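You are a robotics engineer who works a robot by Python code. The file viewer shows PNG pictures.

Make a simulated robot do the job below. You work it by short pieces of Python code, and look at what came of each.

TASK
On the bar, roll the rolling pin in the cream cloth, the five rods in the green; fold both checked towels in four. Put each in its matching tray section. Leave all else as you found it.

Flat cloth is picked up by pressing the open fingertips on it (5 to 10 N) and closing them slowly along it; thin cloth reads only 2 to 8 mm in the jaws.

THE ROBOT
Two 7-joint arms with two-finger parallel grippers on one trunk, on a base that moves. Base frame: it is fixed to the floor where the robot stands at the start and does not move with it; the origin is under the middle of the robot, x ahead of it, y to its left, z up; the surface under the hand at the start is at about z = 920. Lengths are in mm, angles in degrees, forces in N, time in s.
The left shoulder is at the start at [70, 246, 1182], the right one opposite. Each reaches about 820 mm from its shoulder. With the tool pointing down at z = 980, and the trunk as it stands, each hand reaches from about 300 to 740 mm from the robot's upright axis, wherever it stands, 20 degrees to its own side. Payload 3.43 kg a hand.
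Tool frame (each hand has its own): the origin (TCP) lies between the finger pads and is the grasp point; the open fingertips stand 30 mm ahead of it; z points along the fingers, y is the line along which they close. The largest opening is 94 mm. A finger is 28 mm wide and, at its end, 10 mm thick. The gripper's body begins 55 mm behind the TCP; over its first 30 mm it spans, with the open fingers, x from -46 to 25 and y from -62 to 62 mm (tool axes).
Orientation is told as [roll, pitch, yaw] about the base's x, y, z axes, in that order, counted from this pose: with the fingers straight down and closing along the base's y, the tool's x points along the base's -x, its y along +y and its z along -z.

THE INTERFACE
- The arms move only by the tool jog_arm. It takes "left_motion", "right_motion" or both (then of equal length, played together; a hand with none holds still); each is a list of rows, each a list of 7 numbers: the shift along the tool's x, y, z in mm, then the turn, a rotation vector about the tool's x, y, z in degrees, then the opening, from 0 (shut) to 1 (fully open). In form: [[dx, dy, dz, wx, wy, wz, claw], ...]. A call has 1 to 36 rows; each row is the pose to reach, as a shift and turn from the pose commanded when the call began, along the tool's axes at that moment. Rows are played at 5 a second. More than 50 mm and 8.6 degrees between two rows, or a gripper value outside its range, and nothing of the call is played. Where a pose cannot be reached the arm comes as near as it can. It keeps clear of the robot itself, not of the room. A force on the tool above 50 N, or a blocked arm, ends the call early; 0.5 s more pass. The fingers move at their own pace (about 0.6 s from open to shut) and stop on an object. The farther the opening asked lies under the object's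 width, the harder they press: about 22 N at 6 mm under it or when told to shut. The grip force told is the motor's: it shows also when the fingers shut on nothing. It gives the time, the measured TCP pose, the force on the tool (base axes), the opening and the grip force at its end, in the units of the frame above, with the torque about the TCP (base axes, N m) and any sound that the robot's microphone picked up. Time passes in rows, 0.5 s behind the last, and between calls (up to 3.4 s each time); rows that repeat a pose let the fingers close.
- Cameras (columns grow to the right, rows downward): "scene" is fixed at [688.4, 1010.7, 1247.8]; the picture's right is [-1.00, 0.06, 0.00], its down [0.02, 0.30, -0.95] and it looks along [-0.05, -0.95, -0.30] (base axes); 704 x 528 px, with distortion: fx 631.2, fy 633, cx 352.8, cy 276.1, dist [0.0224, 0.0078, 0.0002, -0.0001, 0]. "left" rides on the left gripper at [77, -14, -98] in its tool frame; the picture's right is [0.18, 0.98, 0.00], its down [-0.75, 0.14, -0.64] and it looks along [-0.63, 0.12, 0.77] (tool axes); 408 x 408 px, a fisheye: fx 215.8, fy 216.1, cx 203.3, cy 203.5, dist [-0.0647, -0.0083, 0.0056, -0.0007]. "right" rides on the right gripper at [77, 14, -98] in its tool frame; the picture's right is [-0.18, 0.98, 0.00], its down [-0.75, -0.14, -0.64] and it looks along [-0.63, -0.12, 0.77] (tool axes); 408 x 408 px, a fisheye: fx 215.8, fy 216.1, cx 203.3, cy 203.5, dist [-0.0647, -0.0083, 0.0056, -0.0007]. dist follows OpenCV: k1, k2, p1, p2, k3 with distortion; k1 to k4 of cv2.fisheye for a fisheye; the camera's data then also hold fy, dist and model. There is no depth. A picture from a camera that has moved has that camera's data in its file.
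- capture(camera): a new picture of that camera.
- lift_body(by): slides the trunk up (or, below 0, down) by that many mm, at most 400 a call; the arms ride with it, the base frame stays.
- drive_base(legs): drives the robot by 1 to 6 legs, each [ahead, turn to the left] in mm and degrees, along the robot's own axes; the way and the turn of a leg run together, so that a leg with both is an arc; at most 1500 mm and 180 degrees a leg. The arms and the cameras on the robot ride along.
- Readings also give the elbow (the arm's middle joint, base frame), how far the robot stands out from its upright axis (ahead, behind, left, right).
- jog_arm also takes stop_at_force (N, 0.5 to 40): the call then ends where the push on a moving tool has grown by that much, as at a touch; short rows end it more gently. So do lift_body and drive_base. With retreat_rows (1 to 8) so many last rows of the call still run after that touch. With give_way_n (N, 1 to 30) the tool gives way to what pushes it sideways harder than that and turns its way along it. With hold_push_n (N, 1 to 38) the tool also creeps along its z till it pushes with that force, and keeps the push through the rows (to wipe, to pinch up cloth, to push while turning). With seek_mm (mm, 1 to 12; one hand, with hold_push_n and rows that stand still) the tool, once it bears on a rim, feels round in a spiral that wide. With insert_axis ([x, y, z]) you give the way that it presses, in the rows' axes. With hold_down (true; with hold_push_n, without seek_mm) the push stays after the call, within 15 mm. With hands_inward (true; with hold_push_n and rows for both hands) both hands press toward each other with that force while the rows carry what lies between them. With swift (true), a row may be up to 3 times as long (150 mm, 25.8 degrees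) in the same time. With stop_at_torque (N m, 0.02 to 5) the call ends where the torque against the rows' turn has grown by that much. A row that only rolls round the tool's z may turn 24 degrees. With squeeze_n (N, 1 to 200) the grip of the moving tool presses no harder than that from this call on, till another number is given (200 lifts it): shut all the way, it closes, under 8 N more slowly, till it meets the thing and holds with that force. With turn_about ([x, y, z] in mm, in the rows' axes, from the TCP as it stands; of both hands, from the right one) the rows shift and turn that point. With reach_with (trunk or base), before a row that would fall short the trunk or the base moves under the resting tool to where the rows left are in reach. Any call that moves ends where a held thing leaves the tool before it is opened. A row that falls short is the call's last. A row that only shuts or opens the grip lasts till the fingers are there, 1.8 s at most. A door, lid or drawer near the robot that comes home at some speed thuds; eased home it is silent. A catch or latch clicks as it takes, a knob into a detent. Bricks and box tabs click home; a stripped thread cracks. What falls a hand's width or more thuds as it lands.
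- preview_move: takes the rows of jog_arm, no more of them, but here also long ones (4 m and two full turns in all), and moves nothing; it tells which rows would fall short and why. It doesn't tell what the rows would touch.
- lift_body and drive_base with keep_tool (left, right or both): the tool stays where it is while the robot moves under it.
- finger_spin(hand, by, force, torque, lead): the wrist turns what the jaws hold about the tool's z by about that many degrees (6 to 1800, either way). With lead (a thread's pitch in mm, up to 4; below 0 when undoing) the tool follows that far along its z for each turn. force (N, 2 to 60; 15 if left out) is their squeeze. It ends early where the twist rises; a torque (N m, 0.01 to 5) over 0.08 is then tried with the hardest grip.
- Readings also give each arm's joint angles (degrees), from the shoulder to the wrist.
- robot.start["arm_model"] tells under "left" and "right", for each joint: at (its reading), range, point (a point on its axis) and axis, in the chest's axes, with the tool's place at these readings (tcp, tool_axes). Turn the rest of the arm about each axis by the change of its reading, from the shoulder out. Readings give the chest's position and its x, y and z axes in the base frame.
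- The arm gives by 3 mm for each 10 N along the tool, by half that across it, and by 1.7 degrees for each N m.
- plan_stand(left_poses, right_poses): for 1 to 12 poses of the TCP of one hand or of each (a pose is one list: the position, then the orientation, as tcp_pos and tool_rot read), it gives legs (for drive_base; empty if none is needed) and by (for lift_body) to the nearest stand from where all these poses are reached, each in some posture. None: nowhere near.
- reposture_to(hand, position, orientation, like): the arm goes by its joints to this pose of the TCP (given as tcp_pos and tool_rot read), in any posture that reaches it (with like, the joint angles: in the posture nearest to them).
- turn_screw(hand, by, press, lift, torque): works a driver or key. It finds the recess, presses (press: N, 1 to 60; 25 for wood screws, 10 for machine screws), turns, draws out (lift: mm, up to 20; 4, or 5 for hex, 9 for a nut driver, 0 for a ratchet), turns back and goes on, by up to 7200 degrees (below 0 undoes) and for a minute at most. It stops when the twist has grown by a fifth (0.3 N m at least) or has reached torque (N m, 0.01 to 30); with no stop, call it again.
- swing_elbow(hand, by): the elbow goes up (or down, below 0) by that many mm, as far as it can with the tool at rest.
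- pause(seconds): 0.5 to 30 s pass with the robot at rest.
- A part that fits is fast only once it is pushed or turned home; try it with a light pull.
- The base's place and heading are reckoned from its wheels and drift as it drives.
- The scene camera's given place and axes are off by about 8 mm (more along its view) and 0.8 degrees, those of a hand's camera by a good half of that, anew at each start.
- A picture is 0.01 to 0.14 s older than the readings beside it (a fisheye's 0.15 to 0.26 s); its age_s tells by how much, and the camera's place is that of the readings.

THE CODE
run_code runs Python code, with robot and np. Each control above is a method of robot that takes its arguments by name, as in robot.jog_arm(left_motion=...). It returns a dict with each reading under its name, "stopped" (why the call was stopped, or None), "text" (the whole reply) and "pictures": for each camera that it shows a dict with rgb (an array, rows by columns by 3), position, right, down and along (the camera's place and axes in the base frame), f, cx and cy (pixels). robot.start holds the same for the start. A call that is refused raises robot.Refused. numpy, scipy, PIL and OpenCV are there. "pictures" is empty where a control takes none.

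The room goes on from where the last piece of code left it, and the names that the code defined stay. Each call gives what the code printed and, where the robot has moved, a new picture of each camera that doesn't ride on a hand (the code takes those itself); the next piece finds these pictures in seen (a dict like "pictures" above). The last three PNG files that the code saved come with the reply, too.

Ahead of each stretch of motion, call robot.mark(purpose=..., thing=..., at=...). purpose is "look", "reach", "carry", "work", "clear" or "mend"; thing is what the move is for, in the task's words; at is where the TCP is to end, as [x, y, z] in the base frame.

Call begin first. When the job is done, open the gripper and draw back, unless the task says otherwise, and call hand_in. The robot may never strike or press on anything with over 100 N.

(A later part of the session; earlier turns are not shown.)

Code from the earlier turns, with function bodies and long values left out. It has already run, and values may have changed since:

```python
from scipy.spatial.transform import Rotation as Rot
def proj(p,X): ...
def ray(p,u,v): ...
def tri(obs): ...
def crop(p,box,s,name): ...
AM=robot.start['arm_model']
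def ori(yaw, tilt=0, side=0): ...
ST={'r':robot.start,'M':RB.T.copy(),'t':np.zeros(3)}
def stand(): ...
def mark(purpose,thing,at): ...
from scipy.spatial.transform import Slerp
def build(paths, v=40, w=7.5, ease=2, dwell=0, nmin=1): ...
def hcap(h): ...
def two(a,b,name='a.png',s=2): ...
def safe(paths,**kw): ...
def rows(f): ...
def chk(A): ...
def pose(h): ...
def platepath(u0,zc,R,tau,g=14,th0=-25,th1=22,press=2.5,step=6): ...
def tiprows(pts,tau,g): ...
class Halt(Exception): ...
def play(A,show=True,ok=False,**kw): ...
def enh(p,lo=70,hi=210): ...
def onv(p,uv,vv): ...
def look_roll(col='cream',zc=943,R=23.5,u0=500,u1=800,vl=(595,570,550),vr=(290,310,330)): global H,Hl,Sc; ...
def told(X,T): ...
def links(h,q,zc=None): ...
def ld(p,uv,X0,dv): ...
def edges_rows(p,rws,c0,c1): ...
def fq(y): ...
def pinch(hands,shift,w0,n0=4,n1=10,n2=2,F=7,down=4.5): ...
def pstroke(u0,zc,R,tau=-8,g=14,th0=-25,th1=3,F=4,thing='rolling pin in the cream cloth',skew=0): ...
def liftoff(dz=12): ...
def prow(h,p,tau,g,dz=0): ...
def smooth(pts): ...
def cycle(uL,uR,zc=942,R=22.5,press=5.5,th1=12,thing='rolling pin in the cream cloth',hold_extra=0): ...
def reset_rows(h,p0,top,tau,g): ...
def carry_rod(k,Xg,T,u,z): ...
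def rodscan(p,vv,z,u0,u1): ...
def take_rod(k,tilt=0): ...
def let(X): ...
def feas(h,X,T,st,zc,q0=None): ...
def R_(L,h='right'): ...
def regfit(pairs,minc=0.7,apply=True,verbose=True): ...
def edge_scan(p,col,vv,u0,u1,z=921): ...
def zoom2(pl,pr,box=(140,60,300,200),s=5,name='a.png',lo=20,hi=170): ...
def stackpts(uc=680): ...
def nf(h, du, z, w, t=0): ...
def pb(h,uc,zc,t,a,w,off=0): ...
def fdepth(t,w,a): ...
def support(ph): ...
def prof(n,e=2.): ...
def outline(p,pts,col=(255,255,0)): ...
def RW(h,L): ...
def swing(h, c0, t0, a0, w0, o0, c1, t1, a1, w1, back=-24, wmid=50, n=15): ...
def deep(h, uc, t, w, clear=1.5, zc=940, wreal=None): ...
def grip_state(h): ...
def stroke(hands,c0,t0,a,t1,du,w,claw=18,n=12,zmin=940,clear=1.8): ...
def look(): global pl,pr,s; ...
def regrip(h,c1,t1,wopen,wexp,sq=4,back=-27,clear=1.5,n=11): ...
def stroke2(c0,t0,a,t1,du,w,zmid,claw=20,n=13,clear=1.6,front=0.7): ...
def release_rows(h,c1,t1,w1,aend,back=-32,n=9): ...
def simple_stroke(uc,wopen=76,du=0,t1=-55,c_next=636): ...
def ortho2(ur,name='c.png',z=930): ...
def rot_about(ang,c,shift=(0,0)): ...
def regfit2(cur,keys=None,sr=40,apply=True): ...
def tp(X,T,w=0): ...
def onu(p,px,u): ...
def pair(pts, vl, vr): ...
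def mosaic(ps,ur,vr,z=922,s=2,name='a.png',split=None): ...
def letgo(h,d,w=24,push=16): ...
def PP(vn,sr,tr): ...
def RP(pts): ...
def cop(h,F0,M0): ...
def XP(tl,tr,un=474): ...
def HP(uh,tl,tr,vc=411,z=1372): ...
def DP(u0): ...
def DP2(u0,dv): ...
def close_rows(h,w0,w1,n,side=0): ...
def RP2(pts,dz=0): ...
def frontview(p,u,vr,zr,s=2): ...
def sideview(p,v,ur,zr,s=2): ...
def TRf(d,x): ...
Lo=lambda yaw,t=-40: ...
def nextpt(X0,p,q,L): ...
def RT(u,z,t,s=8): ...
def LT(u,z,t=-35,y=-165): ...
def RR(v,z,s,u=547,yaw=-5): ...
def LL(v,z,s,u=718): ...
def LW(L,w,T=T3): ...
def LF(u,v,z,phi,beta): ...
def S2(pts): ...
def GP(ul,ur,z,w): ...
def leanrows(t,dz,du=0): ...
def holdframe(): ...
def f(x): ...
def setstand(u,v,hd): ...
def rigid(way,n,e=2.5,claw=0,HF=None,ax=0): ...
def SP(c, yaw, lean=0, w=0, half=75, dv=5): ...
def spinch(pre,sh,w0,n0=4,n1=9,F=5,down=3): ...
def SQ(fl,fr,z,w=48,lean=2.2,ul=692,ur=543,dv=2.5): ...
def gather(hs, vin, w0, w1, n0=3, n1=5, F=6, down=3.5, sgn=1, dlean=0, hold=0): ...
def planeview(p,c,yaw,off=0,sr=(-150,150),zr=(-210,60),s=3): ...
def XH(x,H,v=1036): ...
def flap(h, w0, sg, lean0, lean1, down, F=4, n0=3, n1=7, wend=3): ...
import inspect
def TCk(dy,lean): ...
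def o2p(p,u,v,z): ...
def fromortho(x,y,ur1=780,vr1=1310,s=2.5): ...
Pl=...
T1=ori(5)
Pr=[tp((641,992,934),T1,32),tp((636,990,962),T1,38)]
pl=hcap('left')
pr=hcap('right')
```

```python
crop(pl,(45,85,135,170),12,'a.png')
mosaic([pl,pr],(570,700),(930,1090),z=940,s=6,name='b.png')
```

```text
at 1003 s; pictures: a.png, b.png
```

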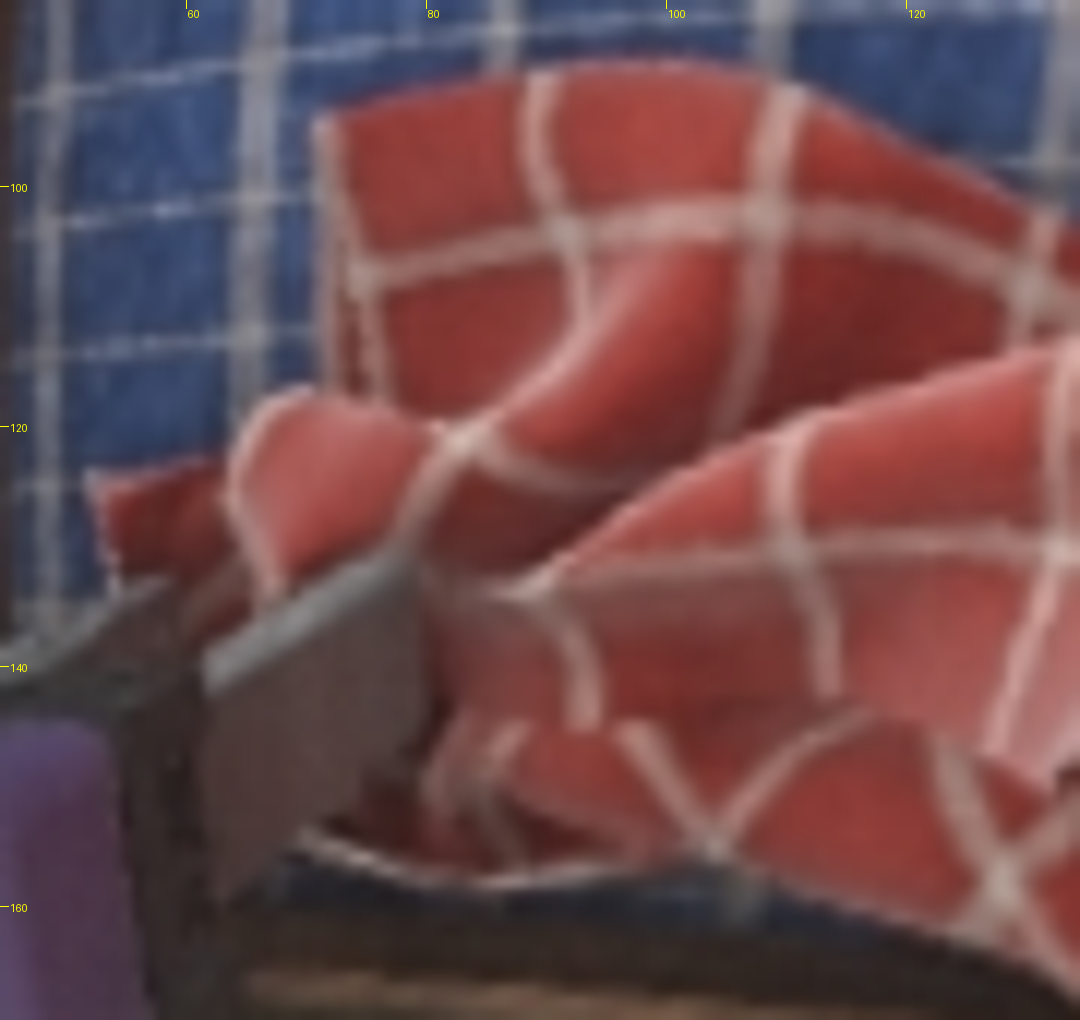

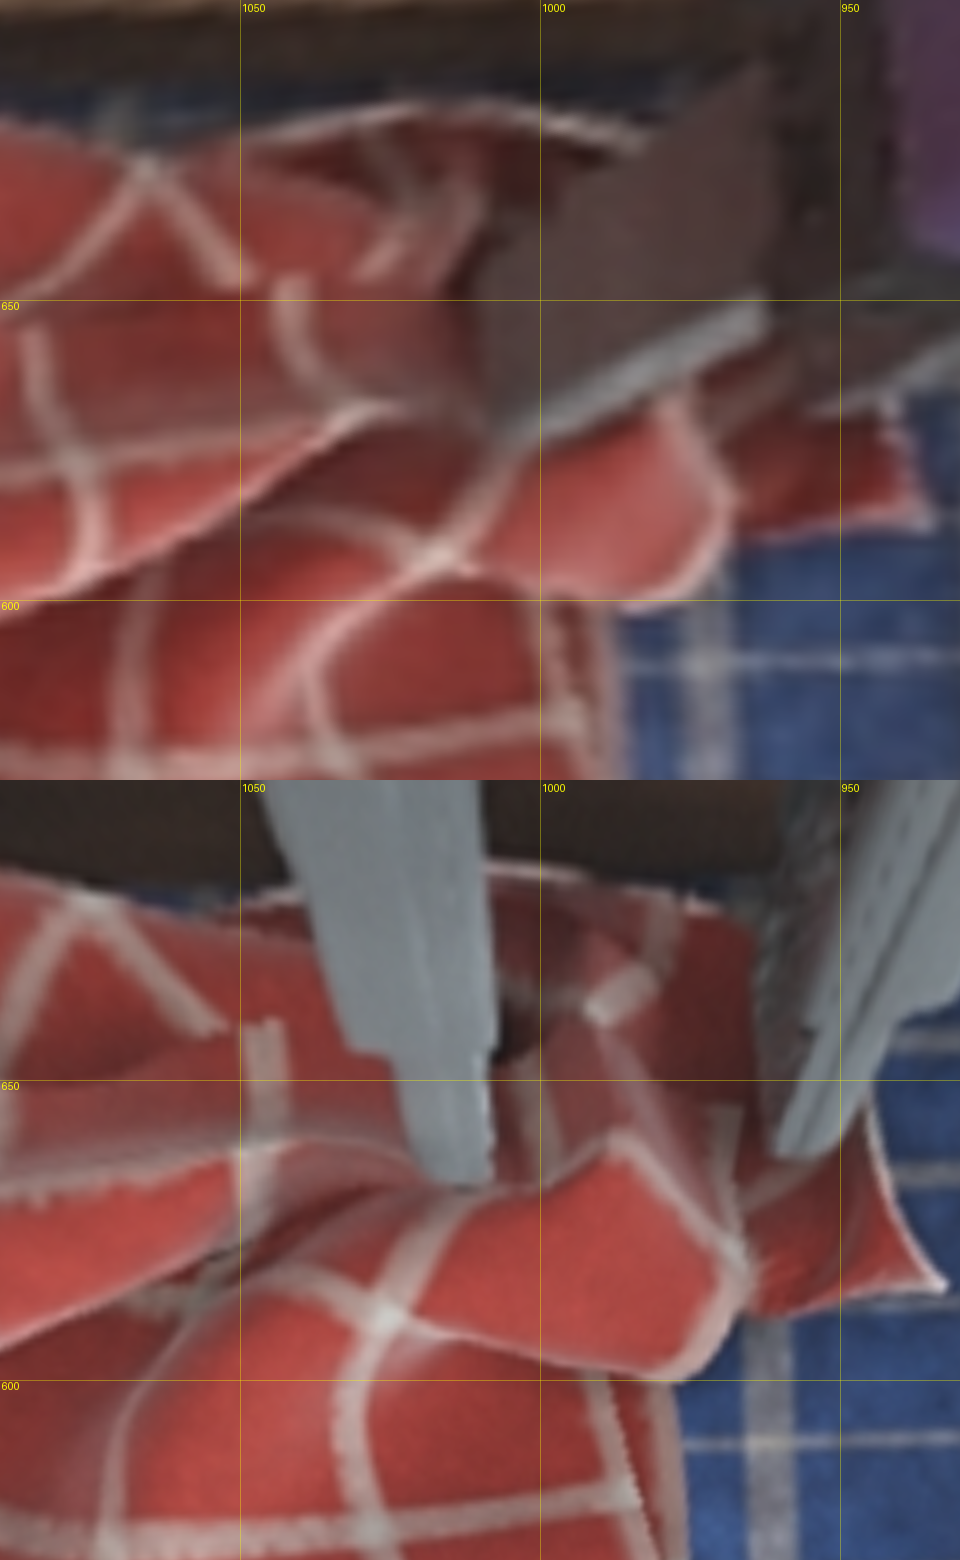

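```python
T1=ori(3)
mark('mend','red checked towel',tp((624,996,934),T1)[0])
A=build({'right':[tp((625,996,950),T1,34),tp((624,996,934),T1,34)]},v=[10,7],ease=1)
X,T,_=A['right'][-1]
A['right']+=[(X,T,w/94) for w in (30,25,20,15,10,5,0,0,0)]
r=play(A)
pl=hcap('left'); pr=hcap('right'); crop(pr,(100,40,408,250),5,'b.png')
```

```text
t 1008.3 stopped: None stand [192.6 866.9   8.1] chest z 1235.4
  left [ 589.2 1232.1 1189.4] z [-0.13  0.   -0.99] y [0. 1. 0.] w 2.4 gf 18.1 F [0.9, -1.3, -0.2] q [ 151   54   39  105  -18 -113   64]
  right [623.4 996.6 964.4] z [ 0.01  0.   -1.  ] y [-0.05  1.    0.  ] w 4.8 gf 21.6 F [-0.6, 0.2, 1.7] q [ 92   6  75  86 -61 -90 112]
   ['stops so far: 4, the hardest at 62 N']
at 1008 s; pictures: scene, b.png
```

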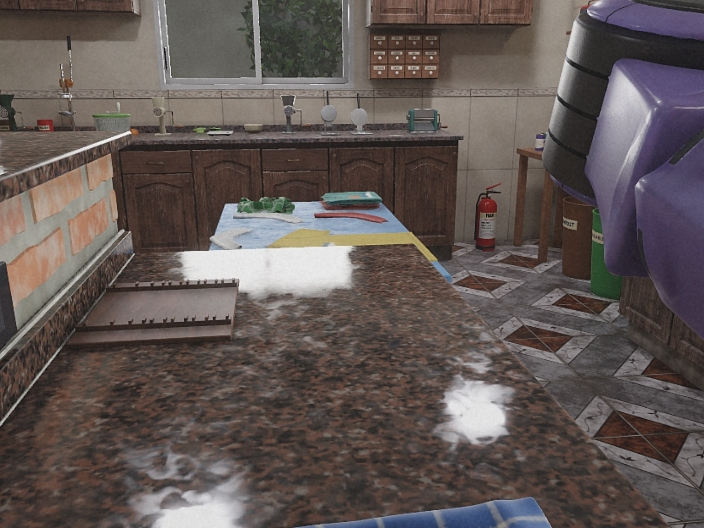

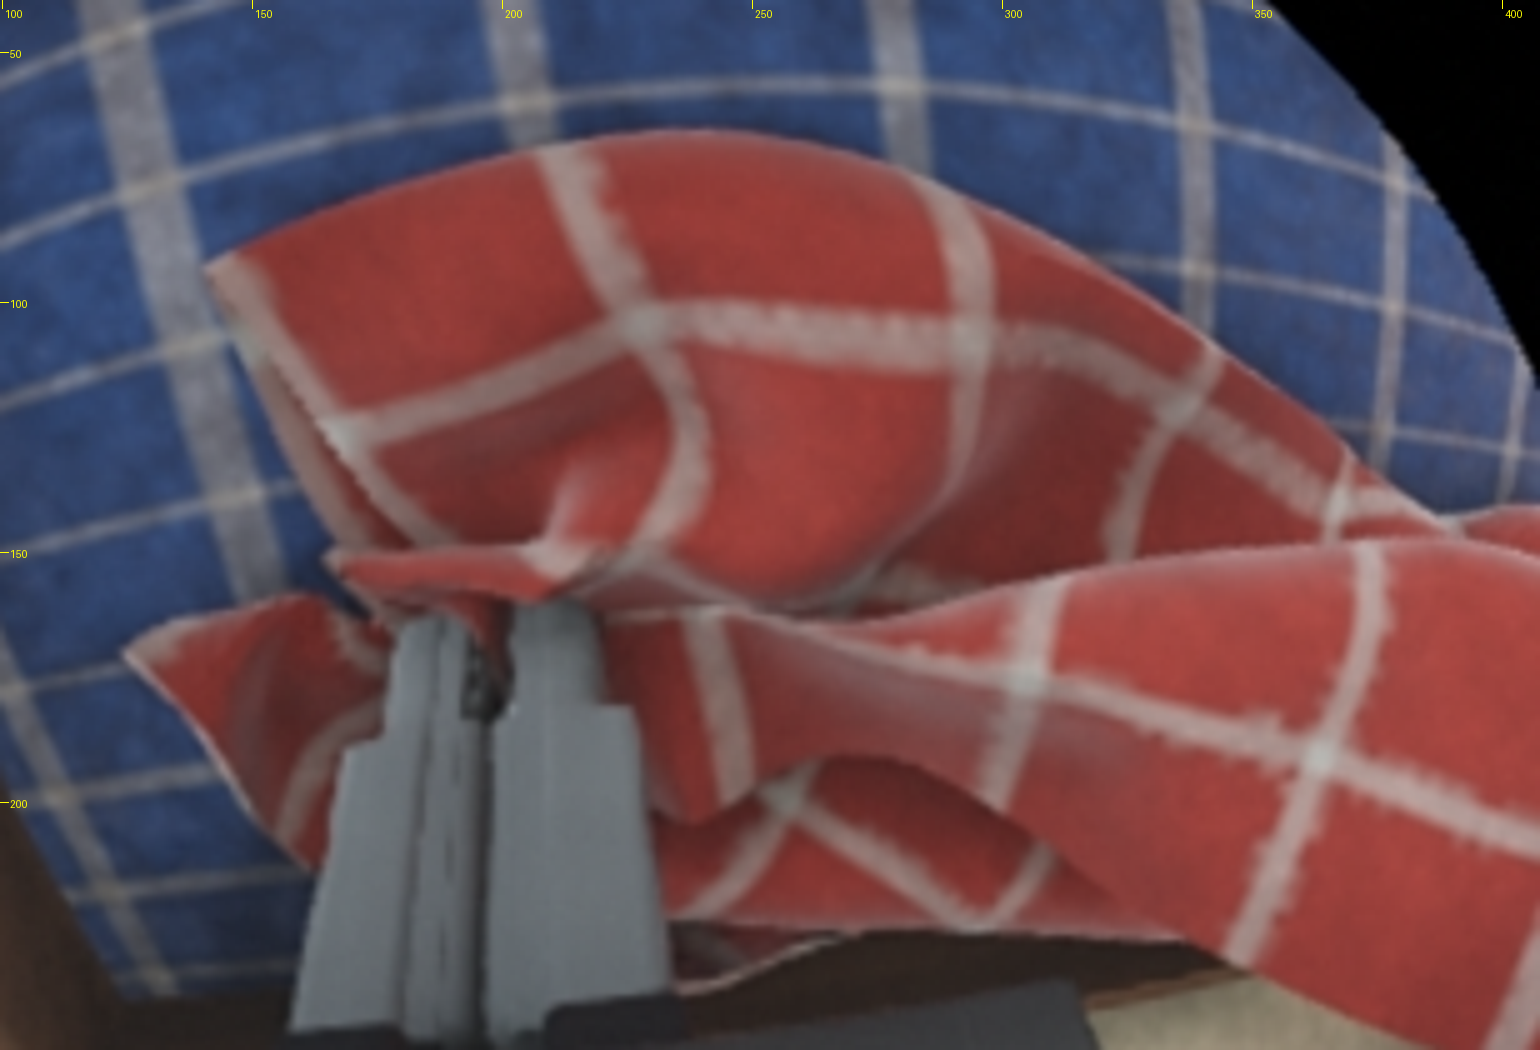

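```python
Pr=[tp((626,992,960),T1),tp((640,960,1045),ori(2,-5)),tp((655,925,1130),ori(0,-10))]
Pl=[tp((587,1233,1163),ori(0,9)),tp((605,1245,1180),ori(0,14)),tp((635,1260,1195),ori(0,20))]
mark('work','red checked towel',Pr[-1][0])
r=safe({'right':Pr,'left':Pl},v=[8,18,22],ease=2)
pl=hcap('left'); pr=hcap('right'); two(pl,pr,'a.png')
```

```text
t 1011.8 stopped: None stand [192.6 866.9   8.1] chest z 1232.5
  left [ 645.7 1259.9 1222.9] z [-0.35 -0.   -0.94] y [-0.  1.  0.] w 2.4 gf 18.0 F [1.5, -1.2, 0.6] q [ 141   35   35   74    6 -133   59]
  right [ 651.6  925.1 1158.9] z [ 0.17 -0.   -0.99] y [-0.  1. -0.] w 4.8 gf 22.3 F [-0.2, 0.0, -1.1] q [ 116   21   81   99  -43 -104  117]
   ['stops so far: 4, the hardest at 62 N']
at 1012 s; pictures: scene, a.png
```

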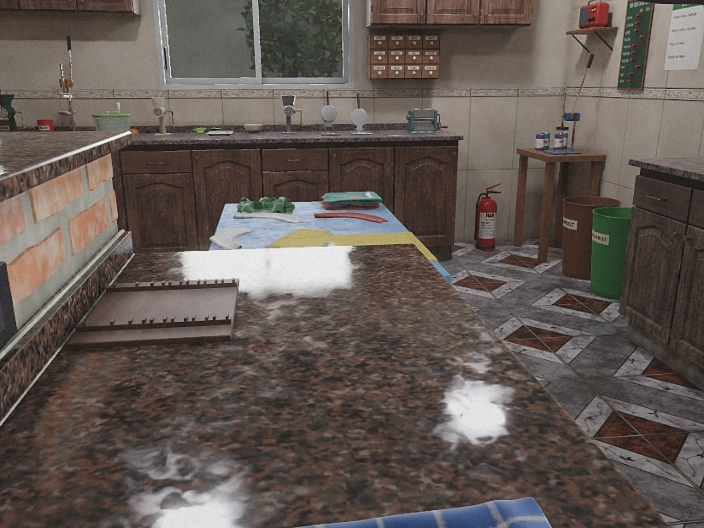

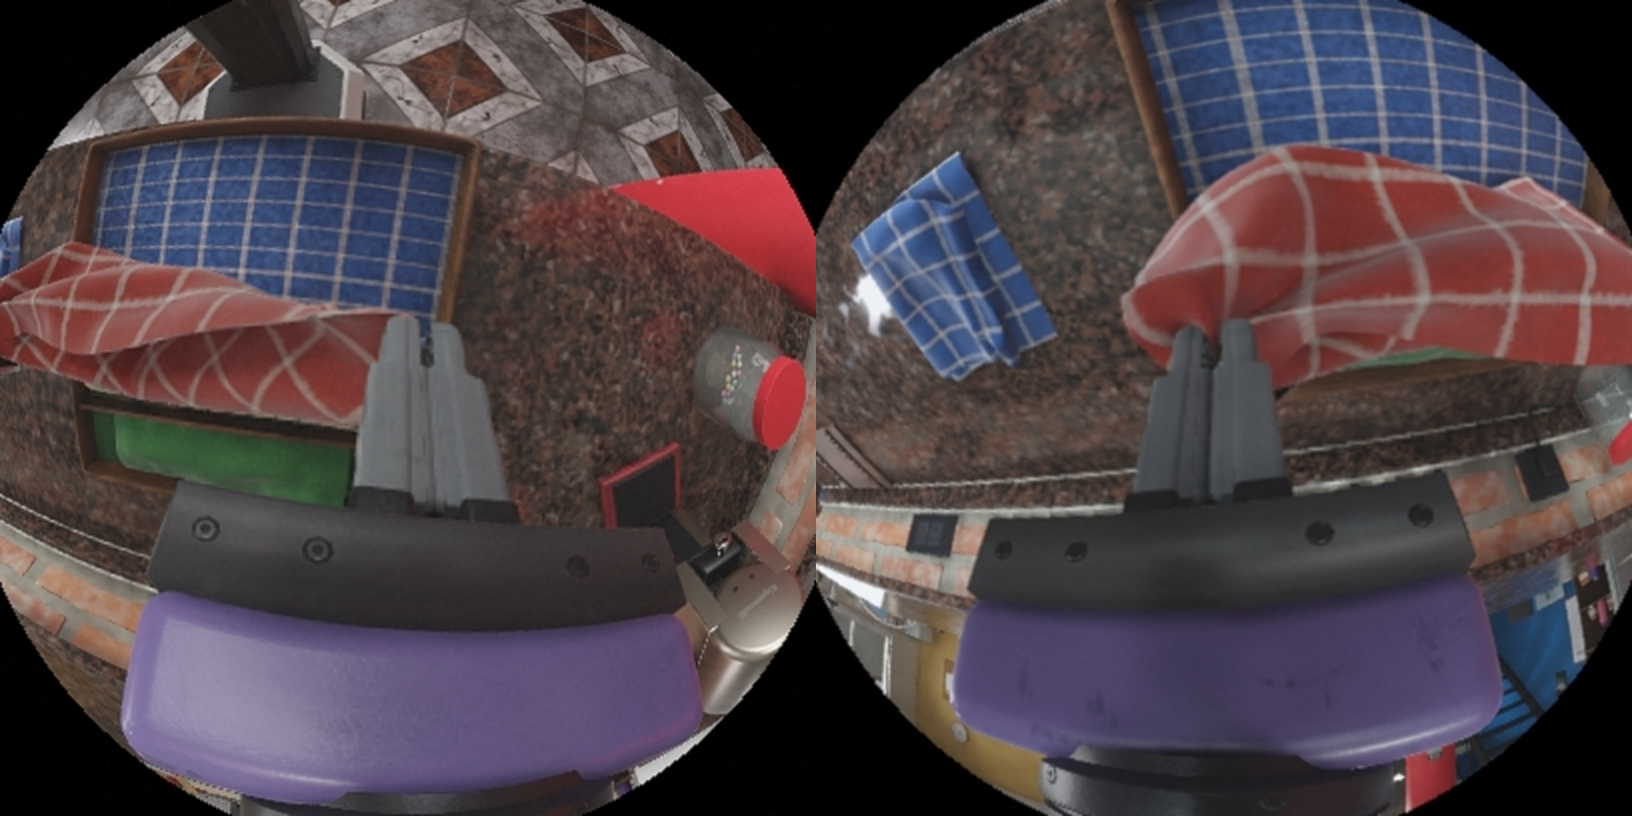

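```python
pl=hcap('left'); pr=hcap('right')
crop(pr,(130,50,408,240),5,'a.png'); crop(pl,(0,90,240,240),6,'b.png')
```

```text
at 1012 s; pictures: a.png, b.png
```

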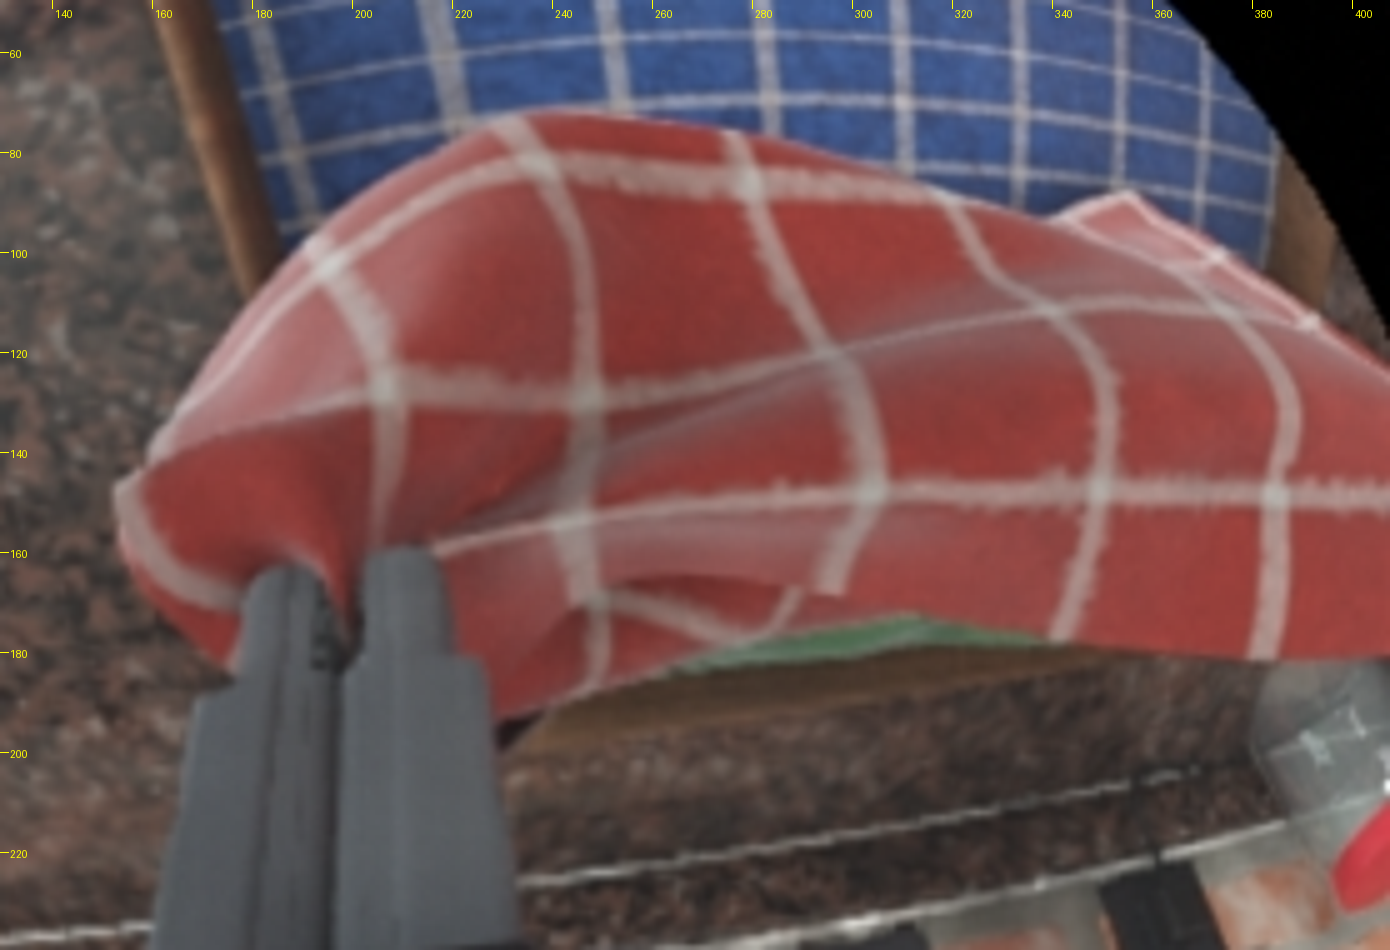

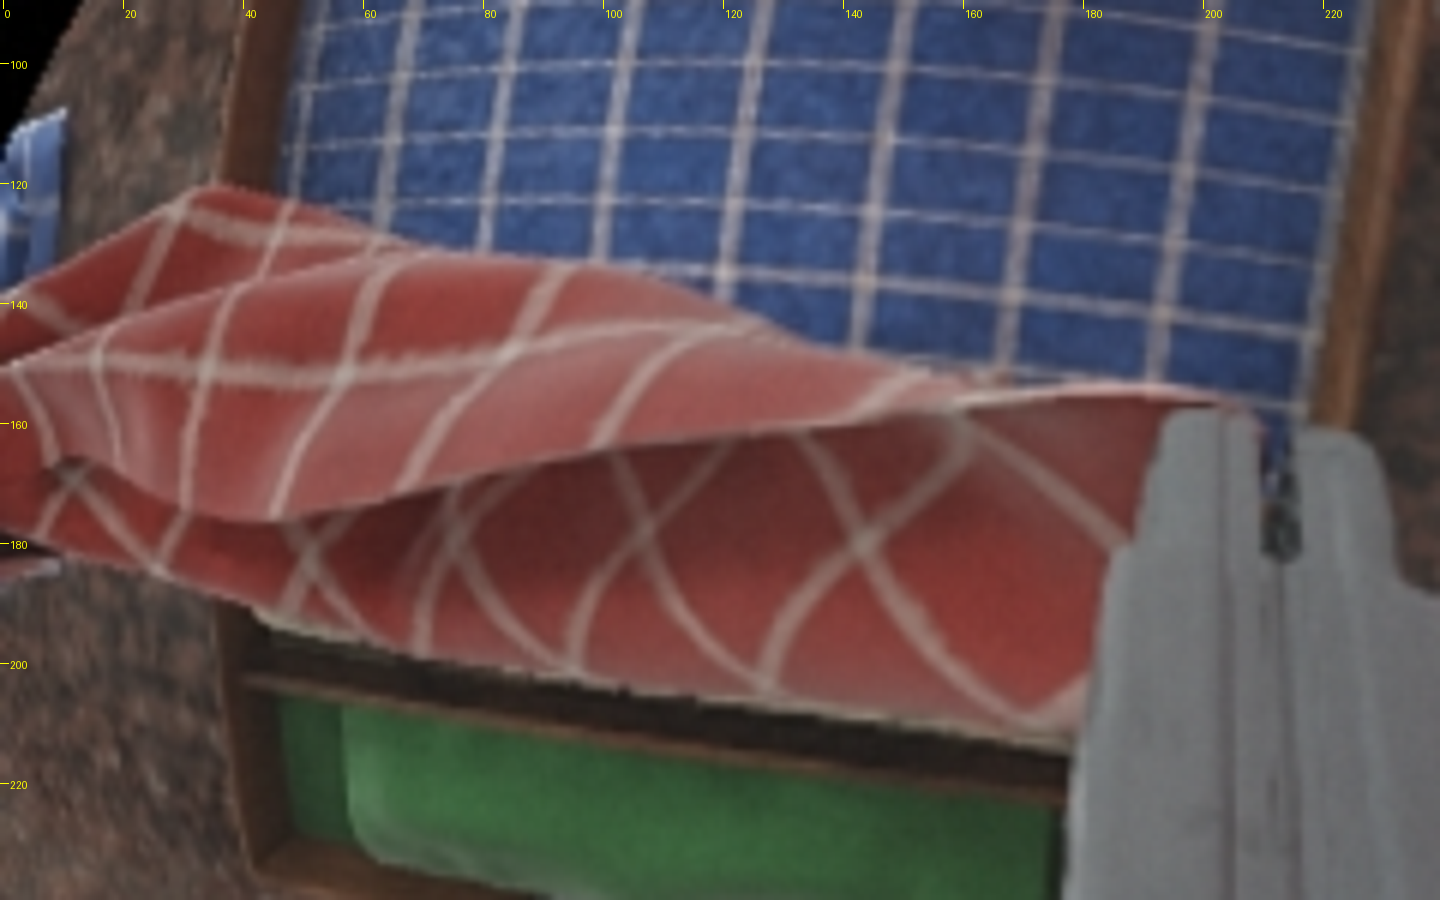

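```python
st=stand(); zc=ST['r']['chest position'][2]
print(AM['left']['range'], AM['right']['range'])
for uvz in [(600,1130,1420),(560,1130,1430),(600,1180,1430),(640,1150,1440)]:
    for T,nm in [(ori(0,0,0),'0'),(ori(0,-15,0),'t-15'),(ori(0,-30,0),'t-30'),(ori(0,0,30),'s30'),(ori(0,-15,45),'t-15 s45'),(ori(0,0,-30),'s-30')]:
        e,q=feas('left',*tp(uvz,T)[:2],st,zc); print(uvz,nm,round(e,1),np.round(q).astype(int))
for s in (60,75,90):
    T=ori(-90,0,s); e,q=feas('right',*tp((620,1060,1030),T)[:2],st,zc); print('R',s,round(e,1),np.round(q).astype(int))
    T=ori(90,0,s); e,q=feas('right',*tp((620,1060,1030),T)[:2],st,zc); print('R+90',s,round(e,1),np.round(q).astype(int))
```

```text
[[-66.0, 170.0], [-23.0, 147.0], [-147.0, 147.0], [2.0, 144.0], [-164.0, 164.0], [-164.0, 164.0], [-172.0, 172.0]] [[-66.0, 170.0], [-23.0, 147.0], [-147.0, 147.0], [2.0, 144.0], [-164.0, 164.0], [-164.0, 164.0], [-172.0, 172.0]]
(600, 1130, 1420) 0 0.0 [ 163   22   44   67   29 -146   80]
(600, 1130, 1420) t-15 0.0 [ 163   36   58   82    1 -129   78]
(600, 1130, 1420) t-30 0.0 [ 166   46   64   97  -18 -113   75]
(600, 1130, 1420) s30 0.0 [ 166    9   42   72   19 -154   83]
(600, 1130, 1420) t-15 s45 0.0 [ 166   15   53   86   -4 -150   97]
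(600, 1130, 1420) s-30 0.0 [ 158   38   50   71   32 -132   74]
(560, 1130, 1430) 0 0.0 [ 166   28   50   74   33 -154   92]
(560, 1130, 1430) t-15 0.0 [ 166   40   62   87    6 -136   86]
(560, 1130, 1430) t-30 0.0 [ 166   50   70  100  -14 -122   84]
(560, 1130, 1430) s30 27.3 [ 166   20   54   81   19 -160   97]
(560, 1130, 1430) t-15 s45 22.6 [ 166   22   61   93    3 -160  109]
(560, 1130, 1430) s-30 0.0 [ 164   43   49   77   33 -133   79]
(600, 1180, 1430) 0 0.0 [ 165   22   35   63   33 -150   73]
(600, 1180, 1430) t-15 0.0 [ 161   40   60   79    2 -137   78]
(600, 1180, 1430) t-30 0.0 [ 166   50   63   93  -18 -118   72]
(600, 1180, 1430) s30 0.0 [ 166   15   40   72   15 -155   80]
(600, 1180, 1430) t-15 s45 0.0 [ 166   22   52   88   -8 -152   94]
(600, 1180, 1430) s-30 0.0 [ 158   38   45   63   40 -144   76]
(640, 1150, 1440) 0 0.0 [ 157   12   33   48   44 -158   77]
(640, 1150, 1440) t-15 0.0 [ 159   29   56   68    3 -132   71]
(640, 1150, 1440) t-30 0.0 [ 163   40   61   85  -19 -113   68]
(640, 1150, 1440) s30 0.0 [ 161    1   31   56   21 -152   70]
(640, 1150, 1440) t-15 s45 0.0 [ 165    8   44   75  -10 -140   79]
(640, 1150, 1440) s-30 0.0 [ 151   29   48   50   45 -147   78]
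R 60 0.0 [106  25  58 109 -35  -4 132]
R+90 60 0.0 [ 72  32  93 109 -88 -34  -2]
R 75 0.0 [ 76  35  81 108 -44  -7 120]
R+90 75 0.0 [  87   33   69  108 -135    7   30]
R 90 0.0 [ 42  32 110 104 -36 -21  97]
R+90 90 0.0 [  70   34   79  104 -142   21   18]
at 1012 s; pictures: none, as the robot has not moved
```

```python
Pl=[tp((630,1220,1290),ori(8,8)),tp((615,1160,1400),ori(20,-5))]
TR=ori(-90,0,70)
Rm=Slerp([0,1],Rot.from_matrix([pose('right')[1],TR]))(0.5).as_matrix()
Pr=[tp((640,985,1100),Rm),tp((615,1065,1065),TR)]
for a,b in zip(Pr,Pl): print(np.linalg.norm(a[0]-b[0]))
A=build({'right':Pr,'left':Pl},v=26,w=7,ease=2)
print(max(np.linalg.norm((a[0]+30*a[1][:,2])-(b[0]+30*b[1][:,2])) for a,b in zip(A['right'],A['left'])),len(A['left']))
mark('mend','red checked towel',Pr[-1][0])
if chk(A):
    r=play(A)
    pl=hcap('left'); pr=hcap('right'); two(pl,pr,'a.png')
```

```text
317.98492893508006
375.42224616173047
348.20970692960304 19
t 1016.3 stopped: None stand [192.6 866.9   8.1] chest z 1231.6
  left [ 611.9 1159.9 1429.4] z [ 0.09  0.   -1.  ] y [-0.34  0.94 -0.03] w 2.4 gf 17.8 F [-0.1, -0.8, -3.0] q [ 166   25   38   73   16 -130   84]
  right [ 614.5 1036.3 1075.6] z [ 0.    0.94 -0.34] y [ 1. -0.  0.] w 4.2 gf 22.3 F [-1.2, 0.9, 2.7] q [ 91  33  74 112 -64  -7 151]
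   ['stops so far: 4, the hardest at 62 N']
at 1016 s; pictures: scene, a.png
```

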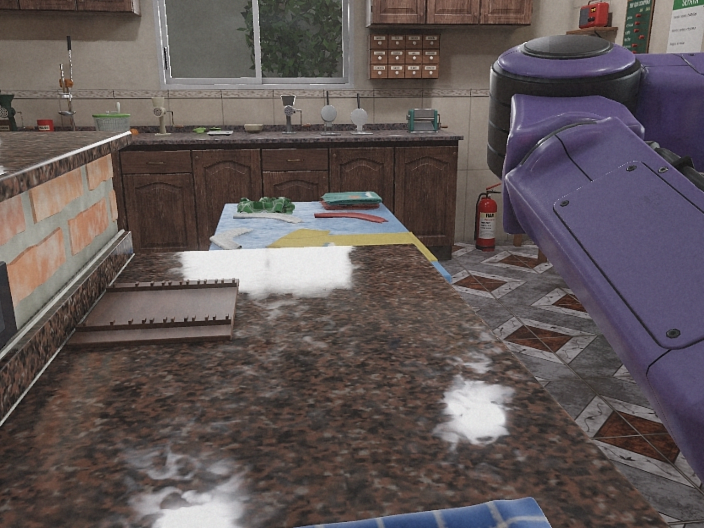

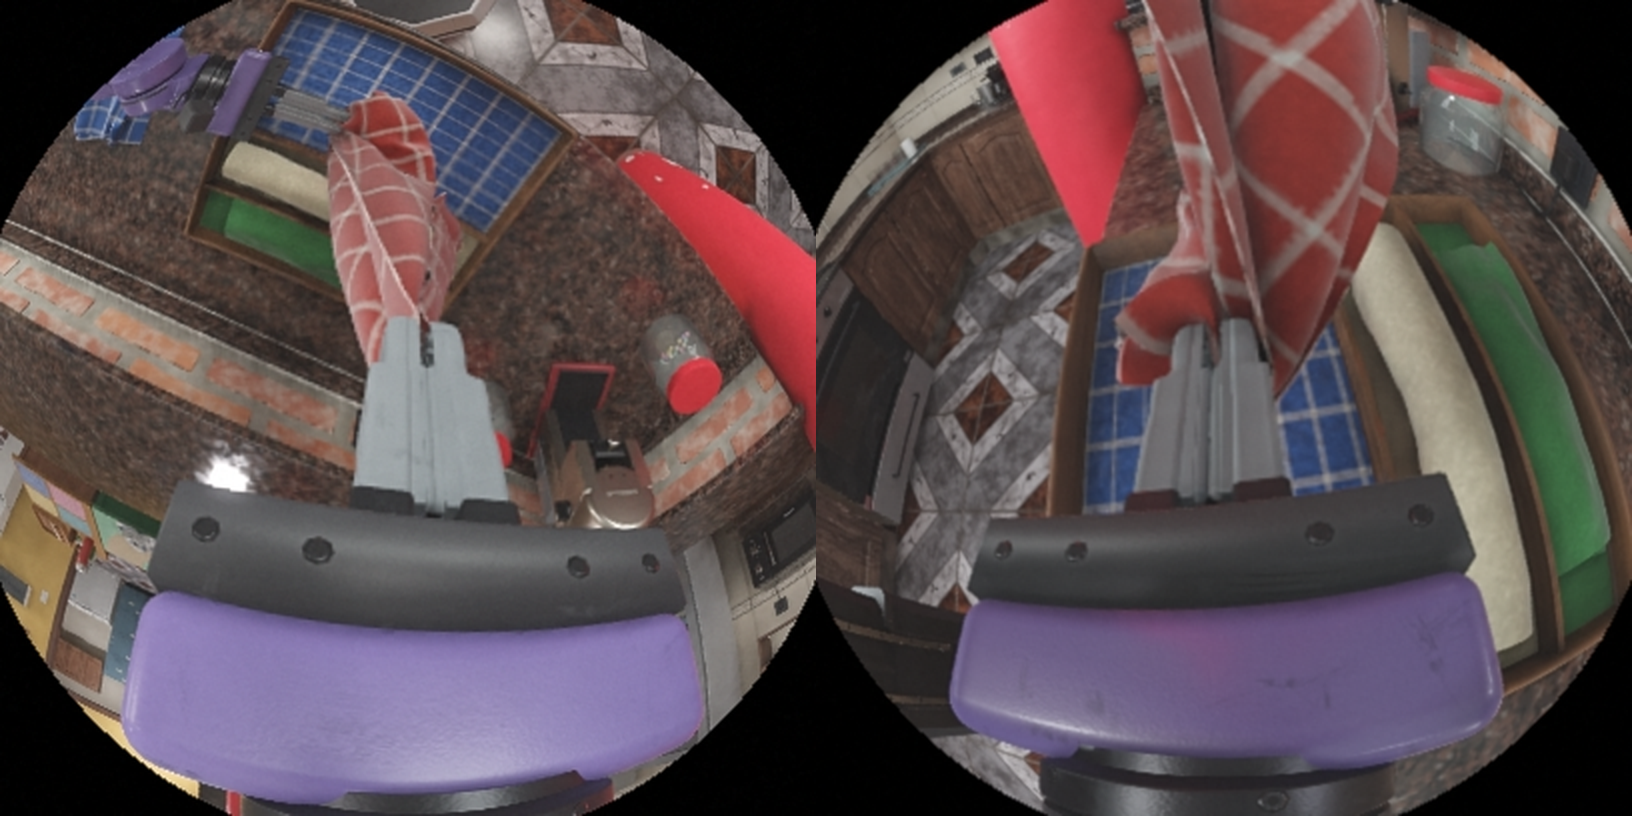

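```python
Pr=[tp((615,1063,1066),TR,35),tp((615,1010,1050),TR,50)]
mark('mend','red checked towel',Pr[-1][0])
r=safe({'right':Pr},v=[3,14],ease=1,dwell=2)
pl=hcap('left'); pr=hcap('right'); two(pl,pr,'a.png')
```

```text
t 1018.6 stopped: None stand [192.6 866.9   8.1] chest z 1231.6
  left [ 611.9 1160.2 1429.8] z [ 0.09  0.   -1.  ] y [-0.34  0.94 -0.03] w 2.4 gf 18.3 F [-0.2, -0.6, -0.5] q [ 166   25   38   73   16 -130   84]
  right [ 614.8  982.2 1060.3] z [ 0.    0.94 -0.35] y [ 1. -0.  0.] w 51.2 gf 0.0 F [-1.1, 0.6, 0.9] q [ 83  45  79 117 -59 -14 142]
   ['stops so far: 4, the hardest at 62 N']
at 1019 s; pictures: scene, a.png
```

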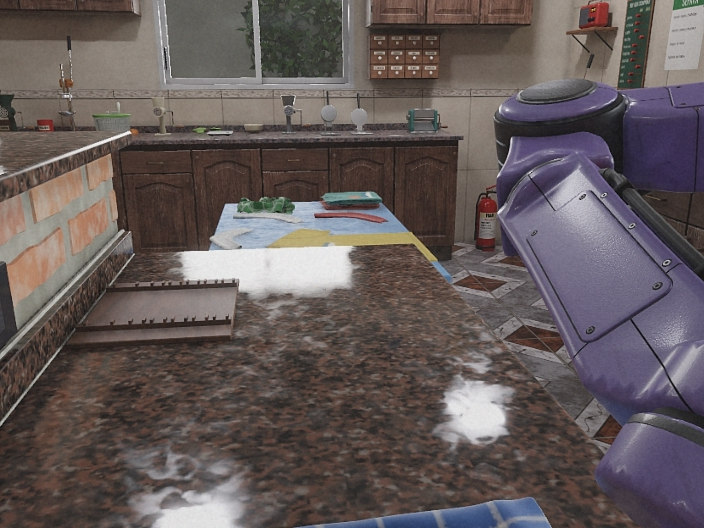

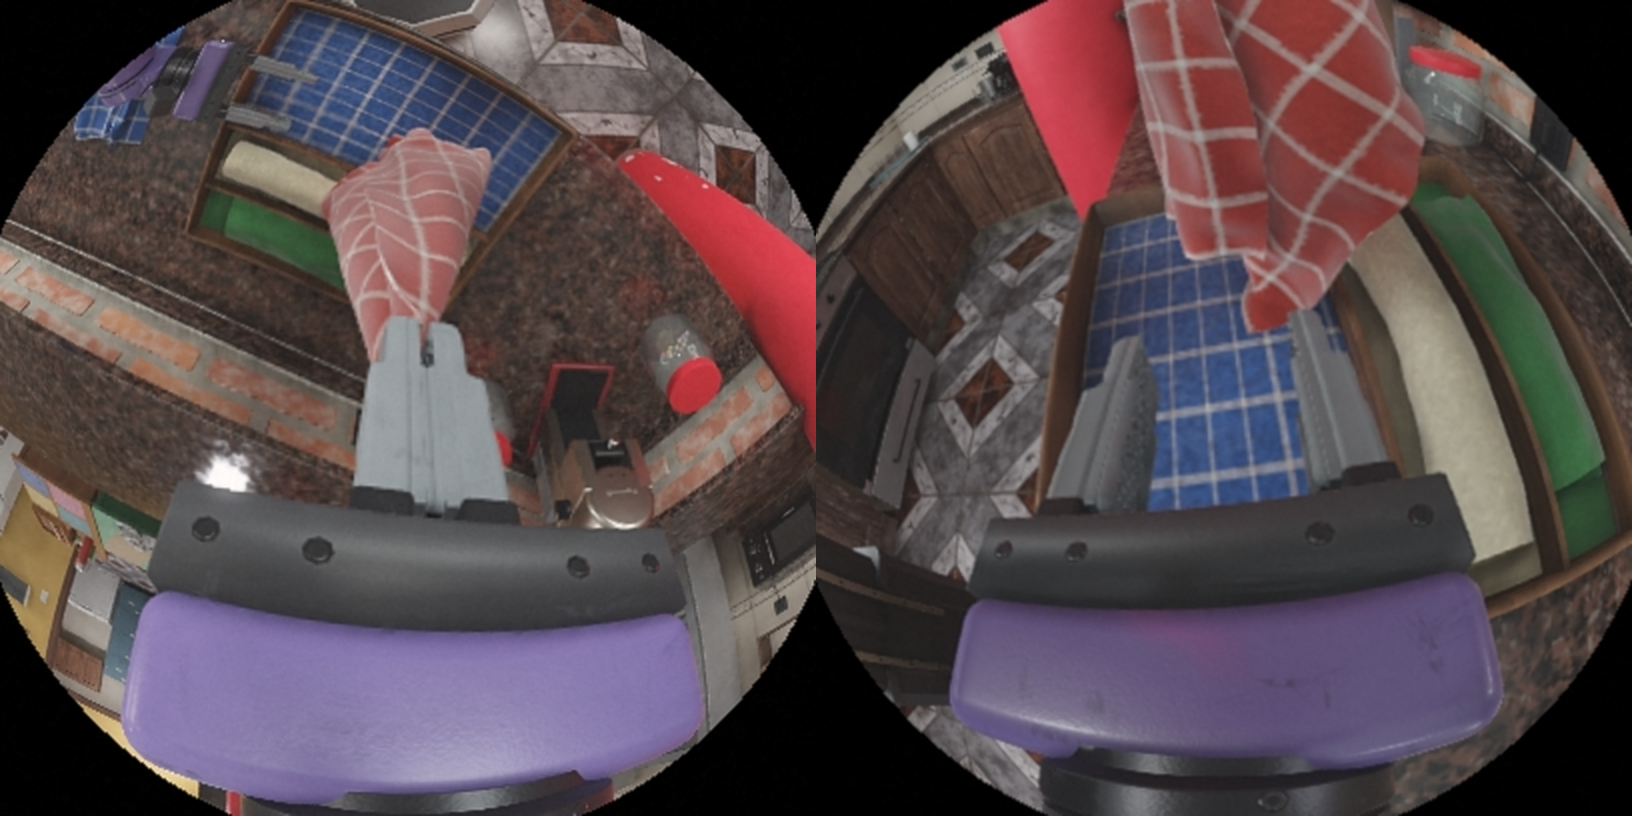

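```python
pl0,pr0=pl,pr
pl=hcap('left'); pr=hcap('right')
crop(pr,(140,0,320,180),7,'a.png'); crop(pl,(150,50,260,180),9,'b.png')
print(np.abs(pr['rgb'].astype(int)-pr0['rgb']).mean())
```

```text
3.2155120626682043
at 1022 s; pictures: a.png, b.png
```

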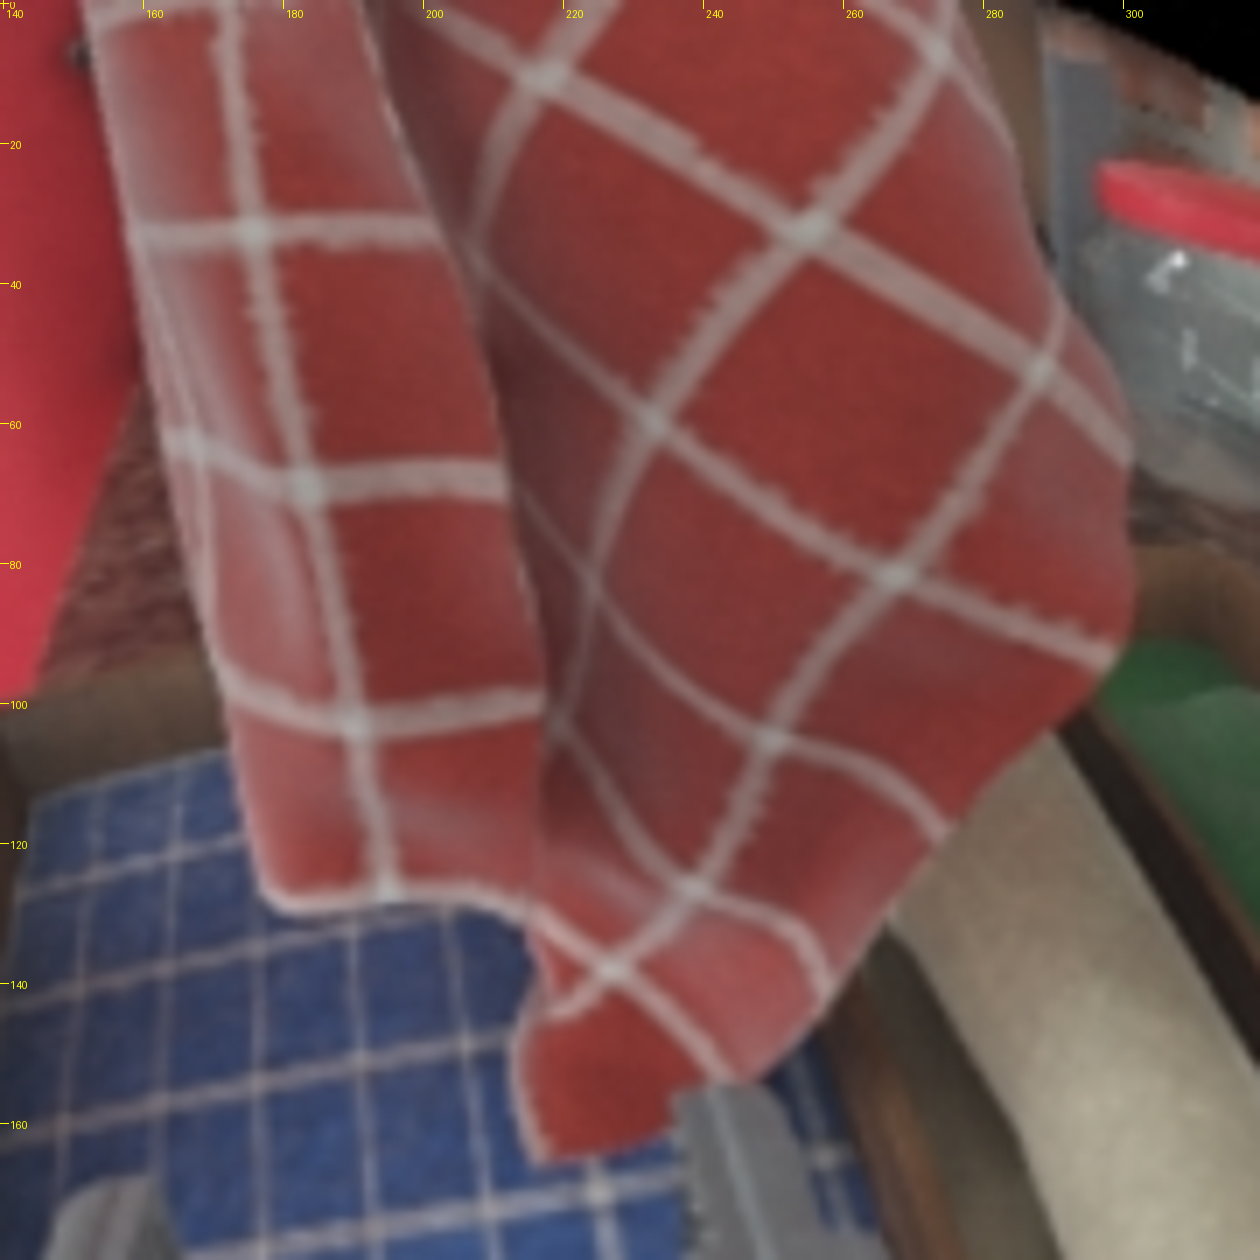

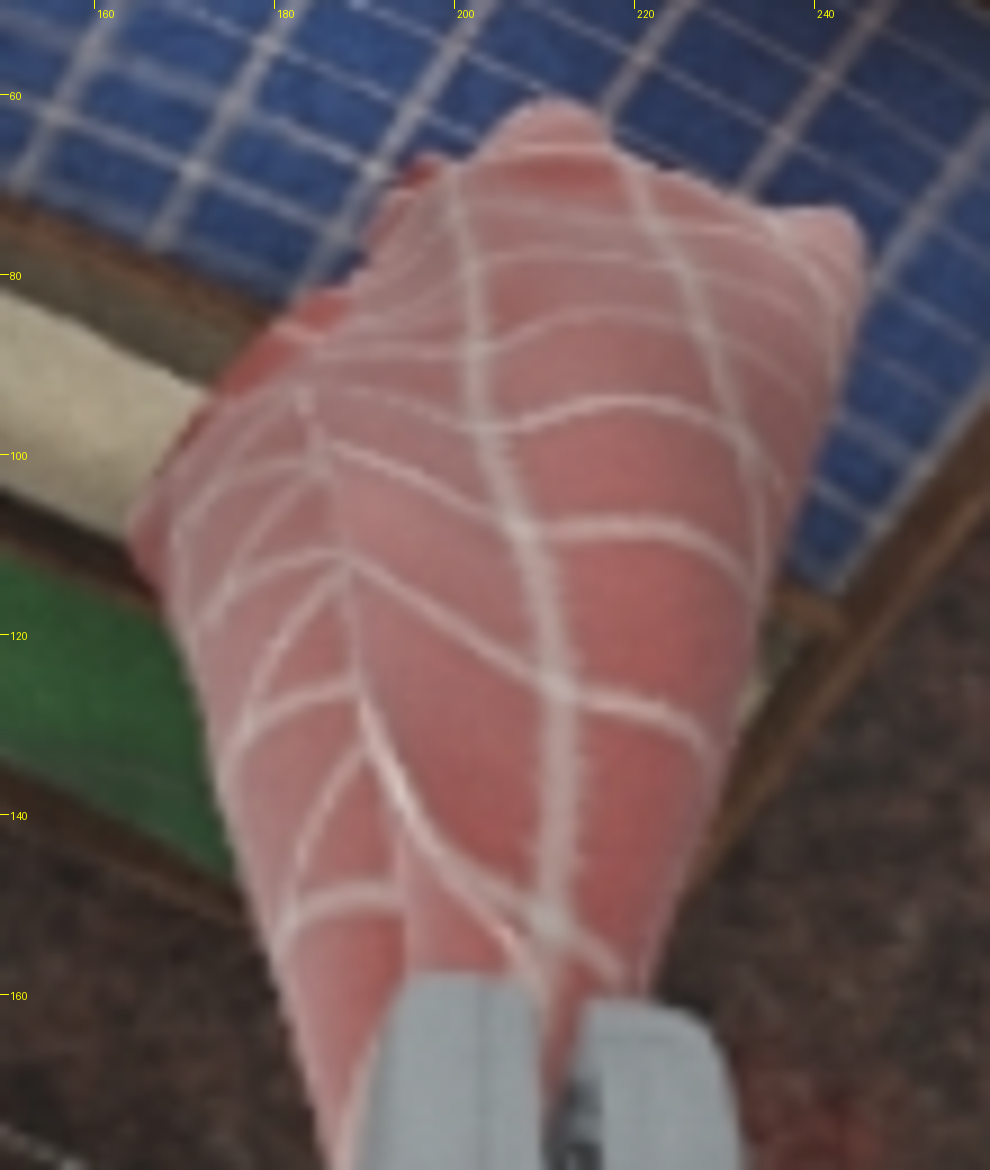

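```python
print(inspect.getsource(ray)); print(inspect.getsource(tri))
E={'c':(215,130),'s1':(216.5,100),'s2':(211.5,68),'s3':(202,32.5),'x0':(194.5,127),'x1':(190,102.5),'x2':(183.5,69.5),'x3':(175.5,33),'curl':(178,128),'ridge':(298,93),'b1':(249.5,105),'b2':(267.5,82),'b3':(233,60),'L4':(217,165)}
for vv in (1110,1130,1150):
    print(vv)
    for k,(x,y) in E.items():
        o,d=ray(pr,x,y); t=(vv-o[1])/d[1]; Pp=o+t*d
        print('  ',k,np.round(Pp,0),np.round(proj(pl,Pp),0))
```

```text
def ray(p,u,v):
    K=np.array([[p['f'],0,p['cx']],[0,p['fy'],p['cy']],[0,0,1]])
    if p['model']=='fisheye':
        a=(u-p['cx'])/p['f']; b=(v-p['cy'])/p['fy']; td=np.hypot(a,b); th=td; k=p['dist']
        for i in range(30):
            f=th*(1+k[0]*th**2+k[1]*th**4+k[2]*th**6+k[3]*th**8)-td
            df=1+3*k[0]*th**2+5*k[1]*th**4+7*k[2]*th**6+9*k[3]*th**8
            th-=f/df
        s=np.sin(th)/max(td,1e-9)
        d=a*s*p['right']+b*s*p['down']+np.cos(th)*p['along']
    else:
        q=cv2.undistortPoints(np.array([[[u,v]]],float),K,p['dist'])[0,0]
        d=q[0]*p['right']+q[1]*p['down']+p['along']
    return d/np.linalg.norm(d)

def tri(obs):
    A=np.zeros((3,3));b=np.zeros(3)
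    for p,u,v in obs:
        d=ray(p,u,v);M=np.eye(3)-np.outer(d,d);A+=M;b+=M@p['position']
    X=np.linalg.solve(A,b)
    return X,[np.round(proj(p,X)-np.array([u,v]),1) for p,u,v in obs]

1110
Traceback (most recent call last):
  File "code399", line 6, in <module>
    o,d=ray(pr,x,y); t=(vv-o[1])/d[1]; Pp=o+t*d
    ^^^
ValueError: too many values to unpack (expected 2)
at 1022 s; pictures: none, as the robot has not moved
```

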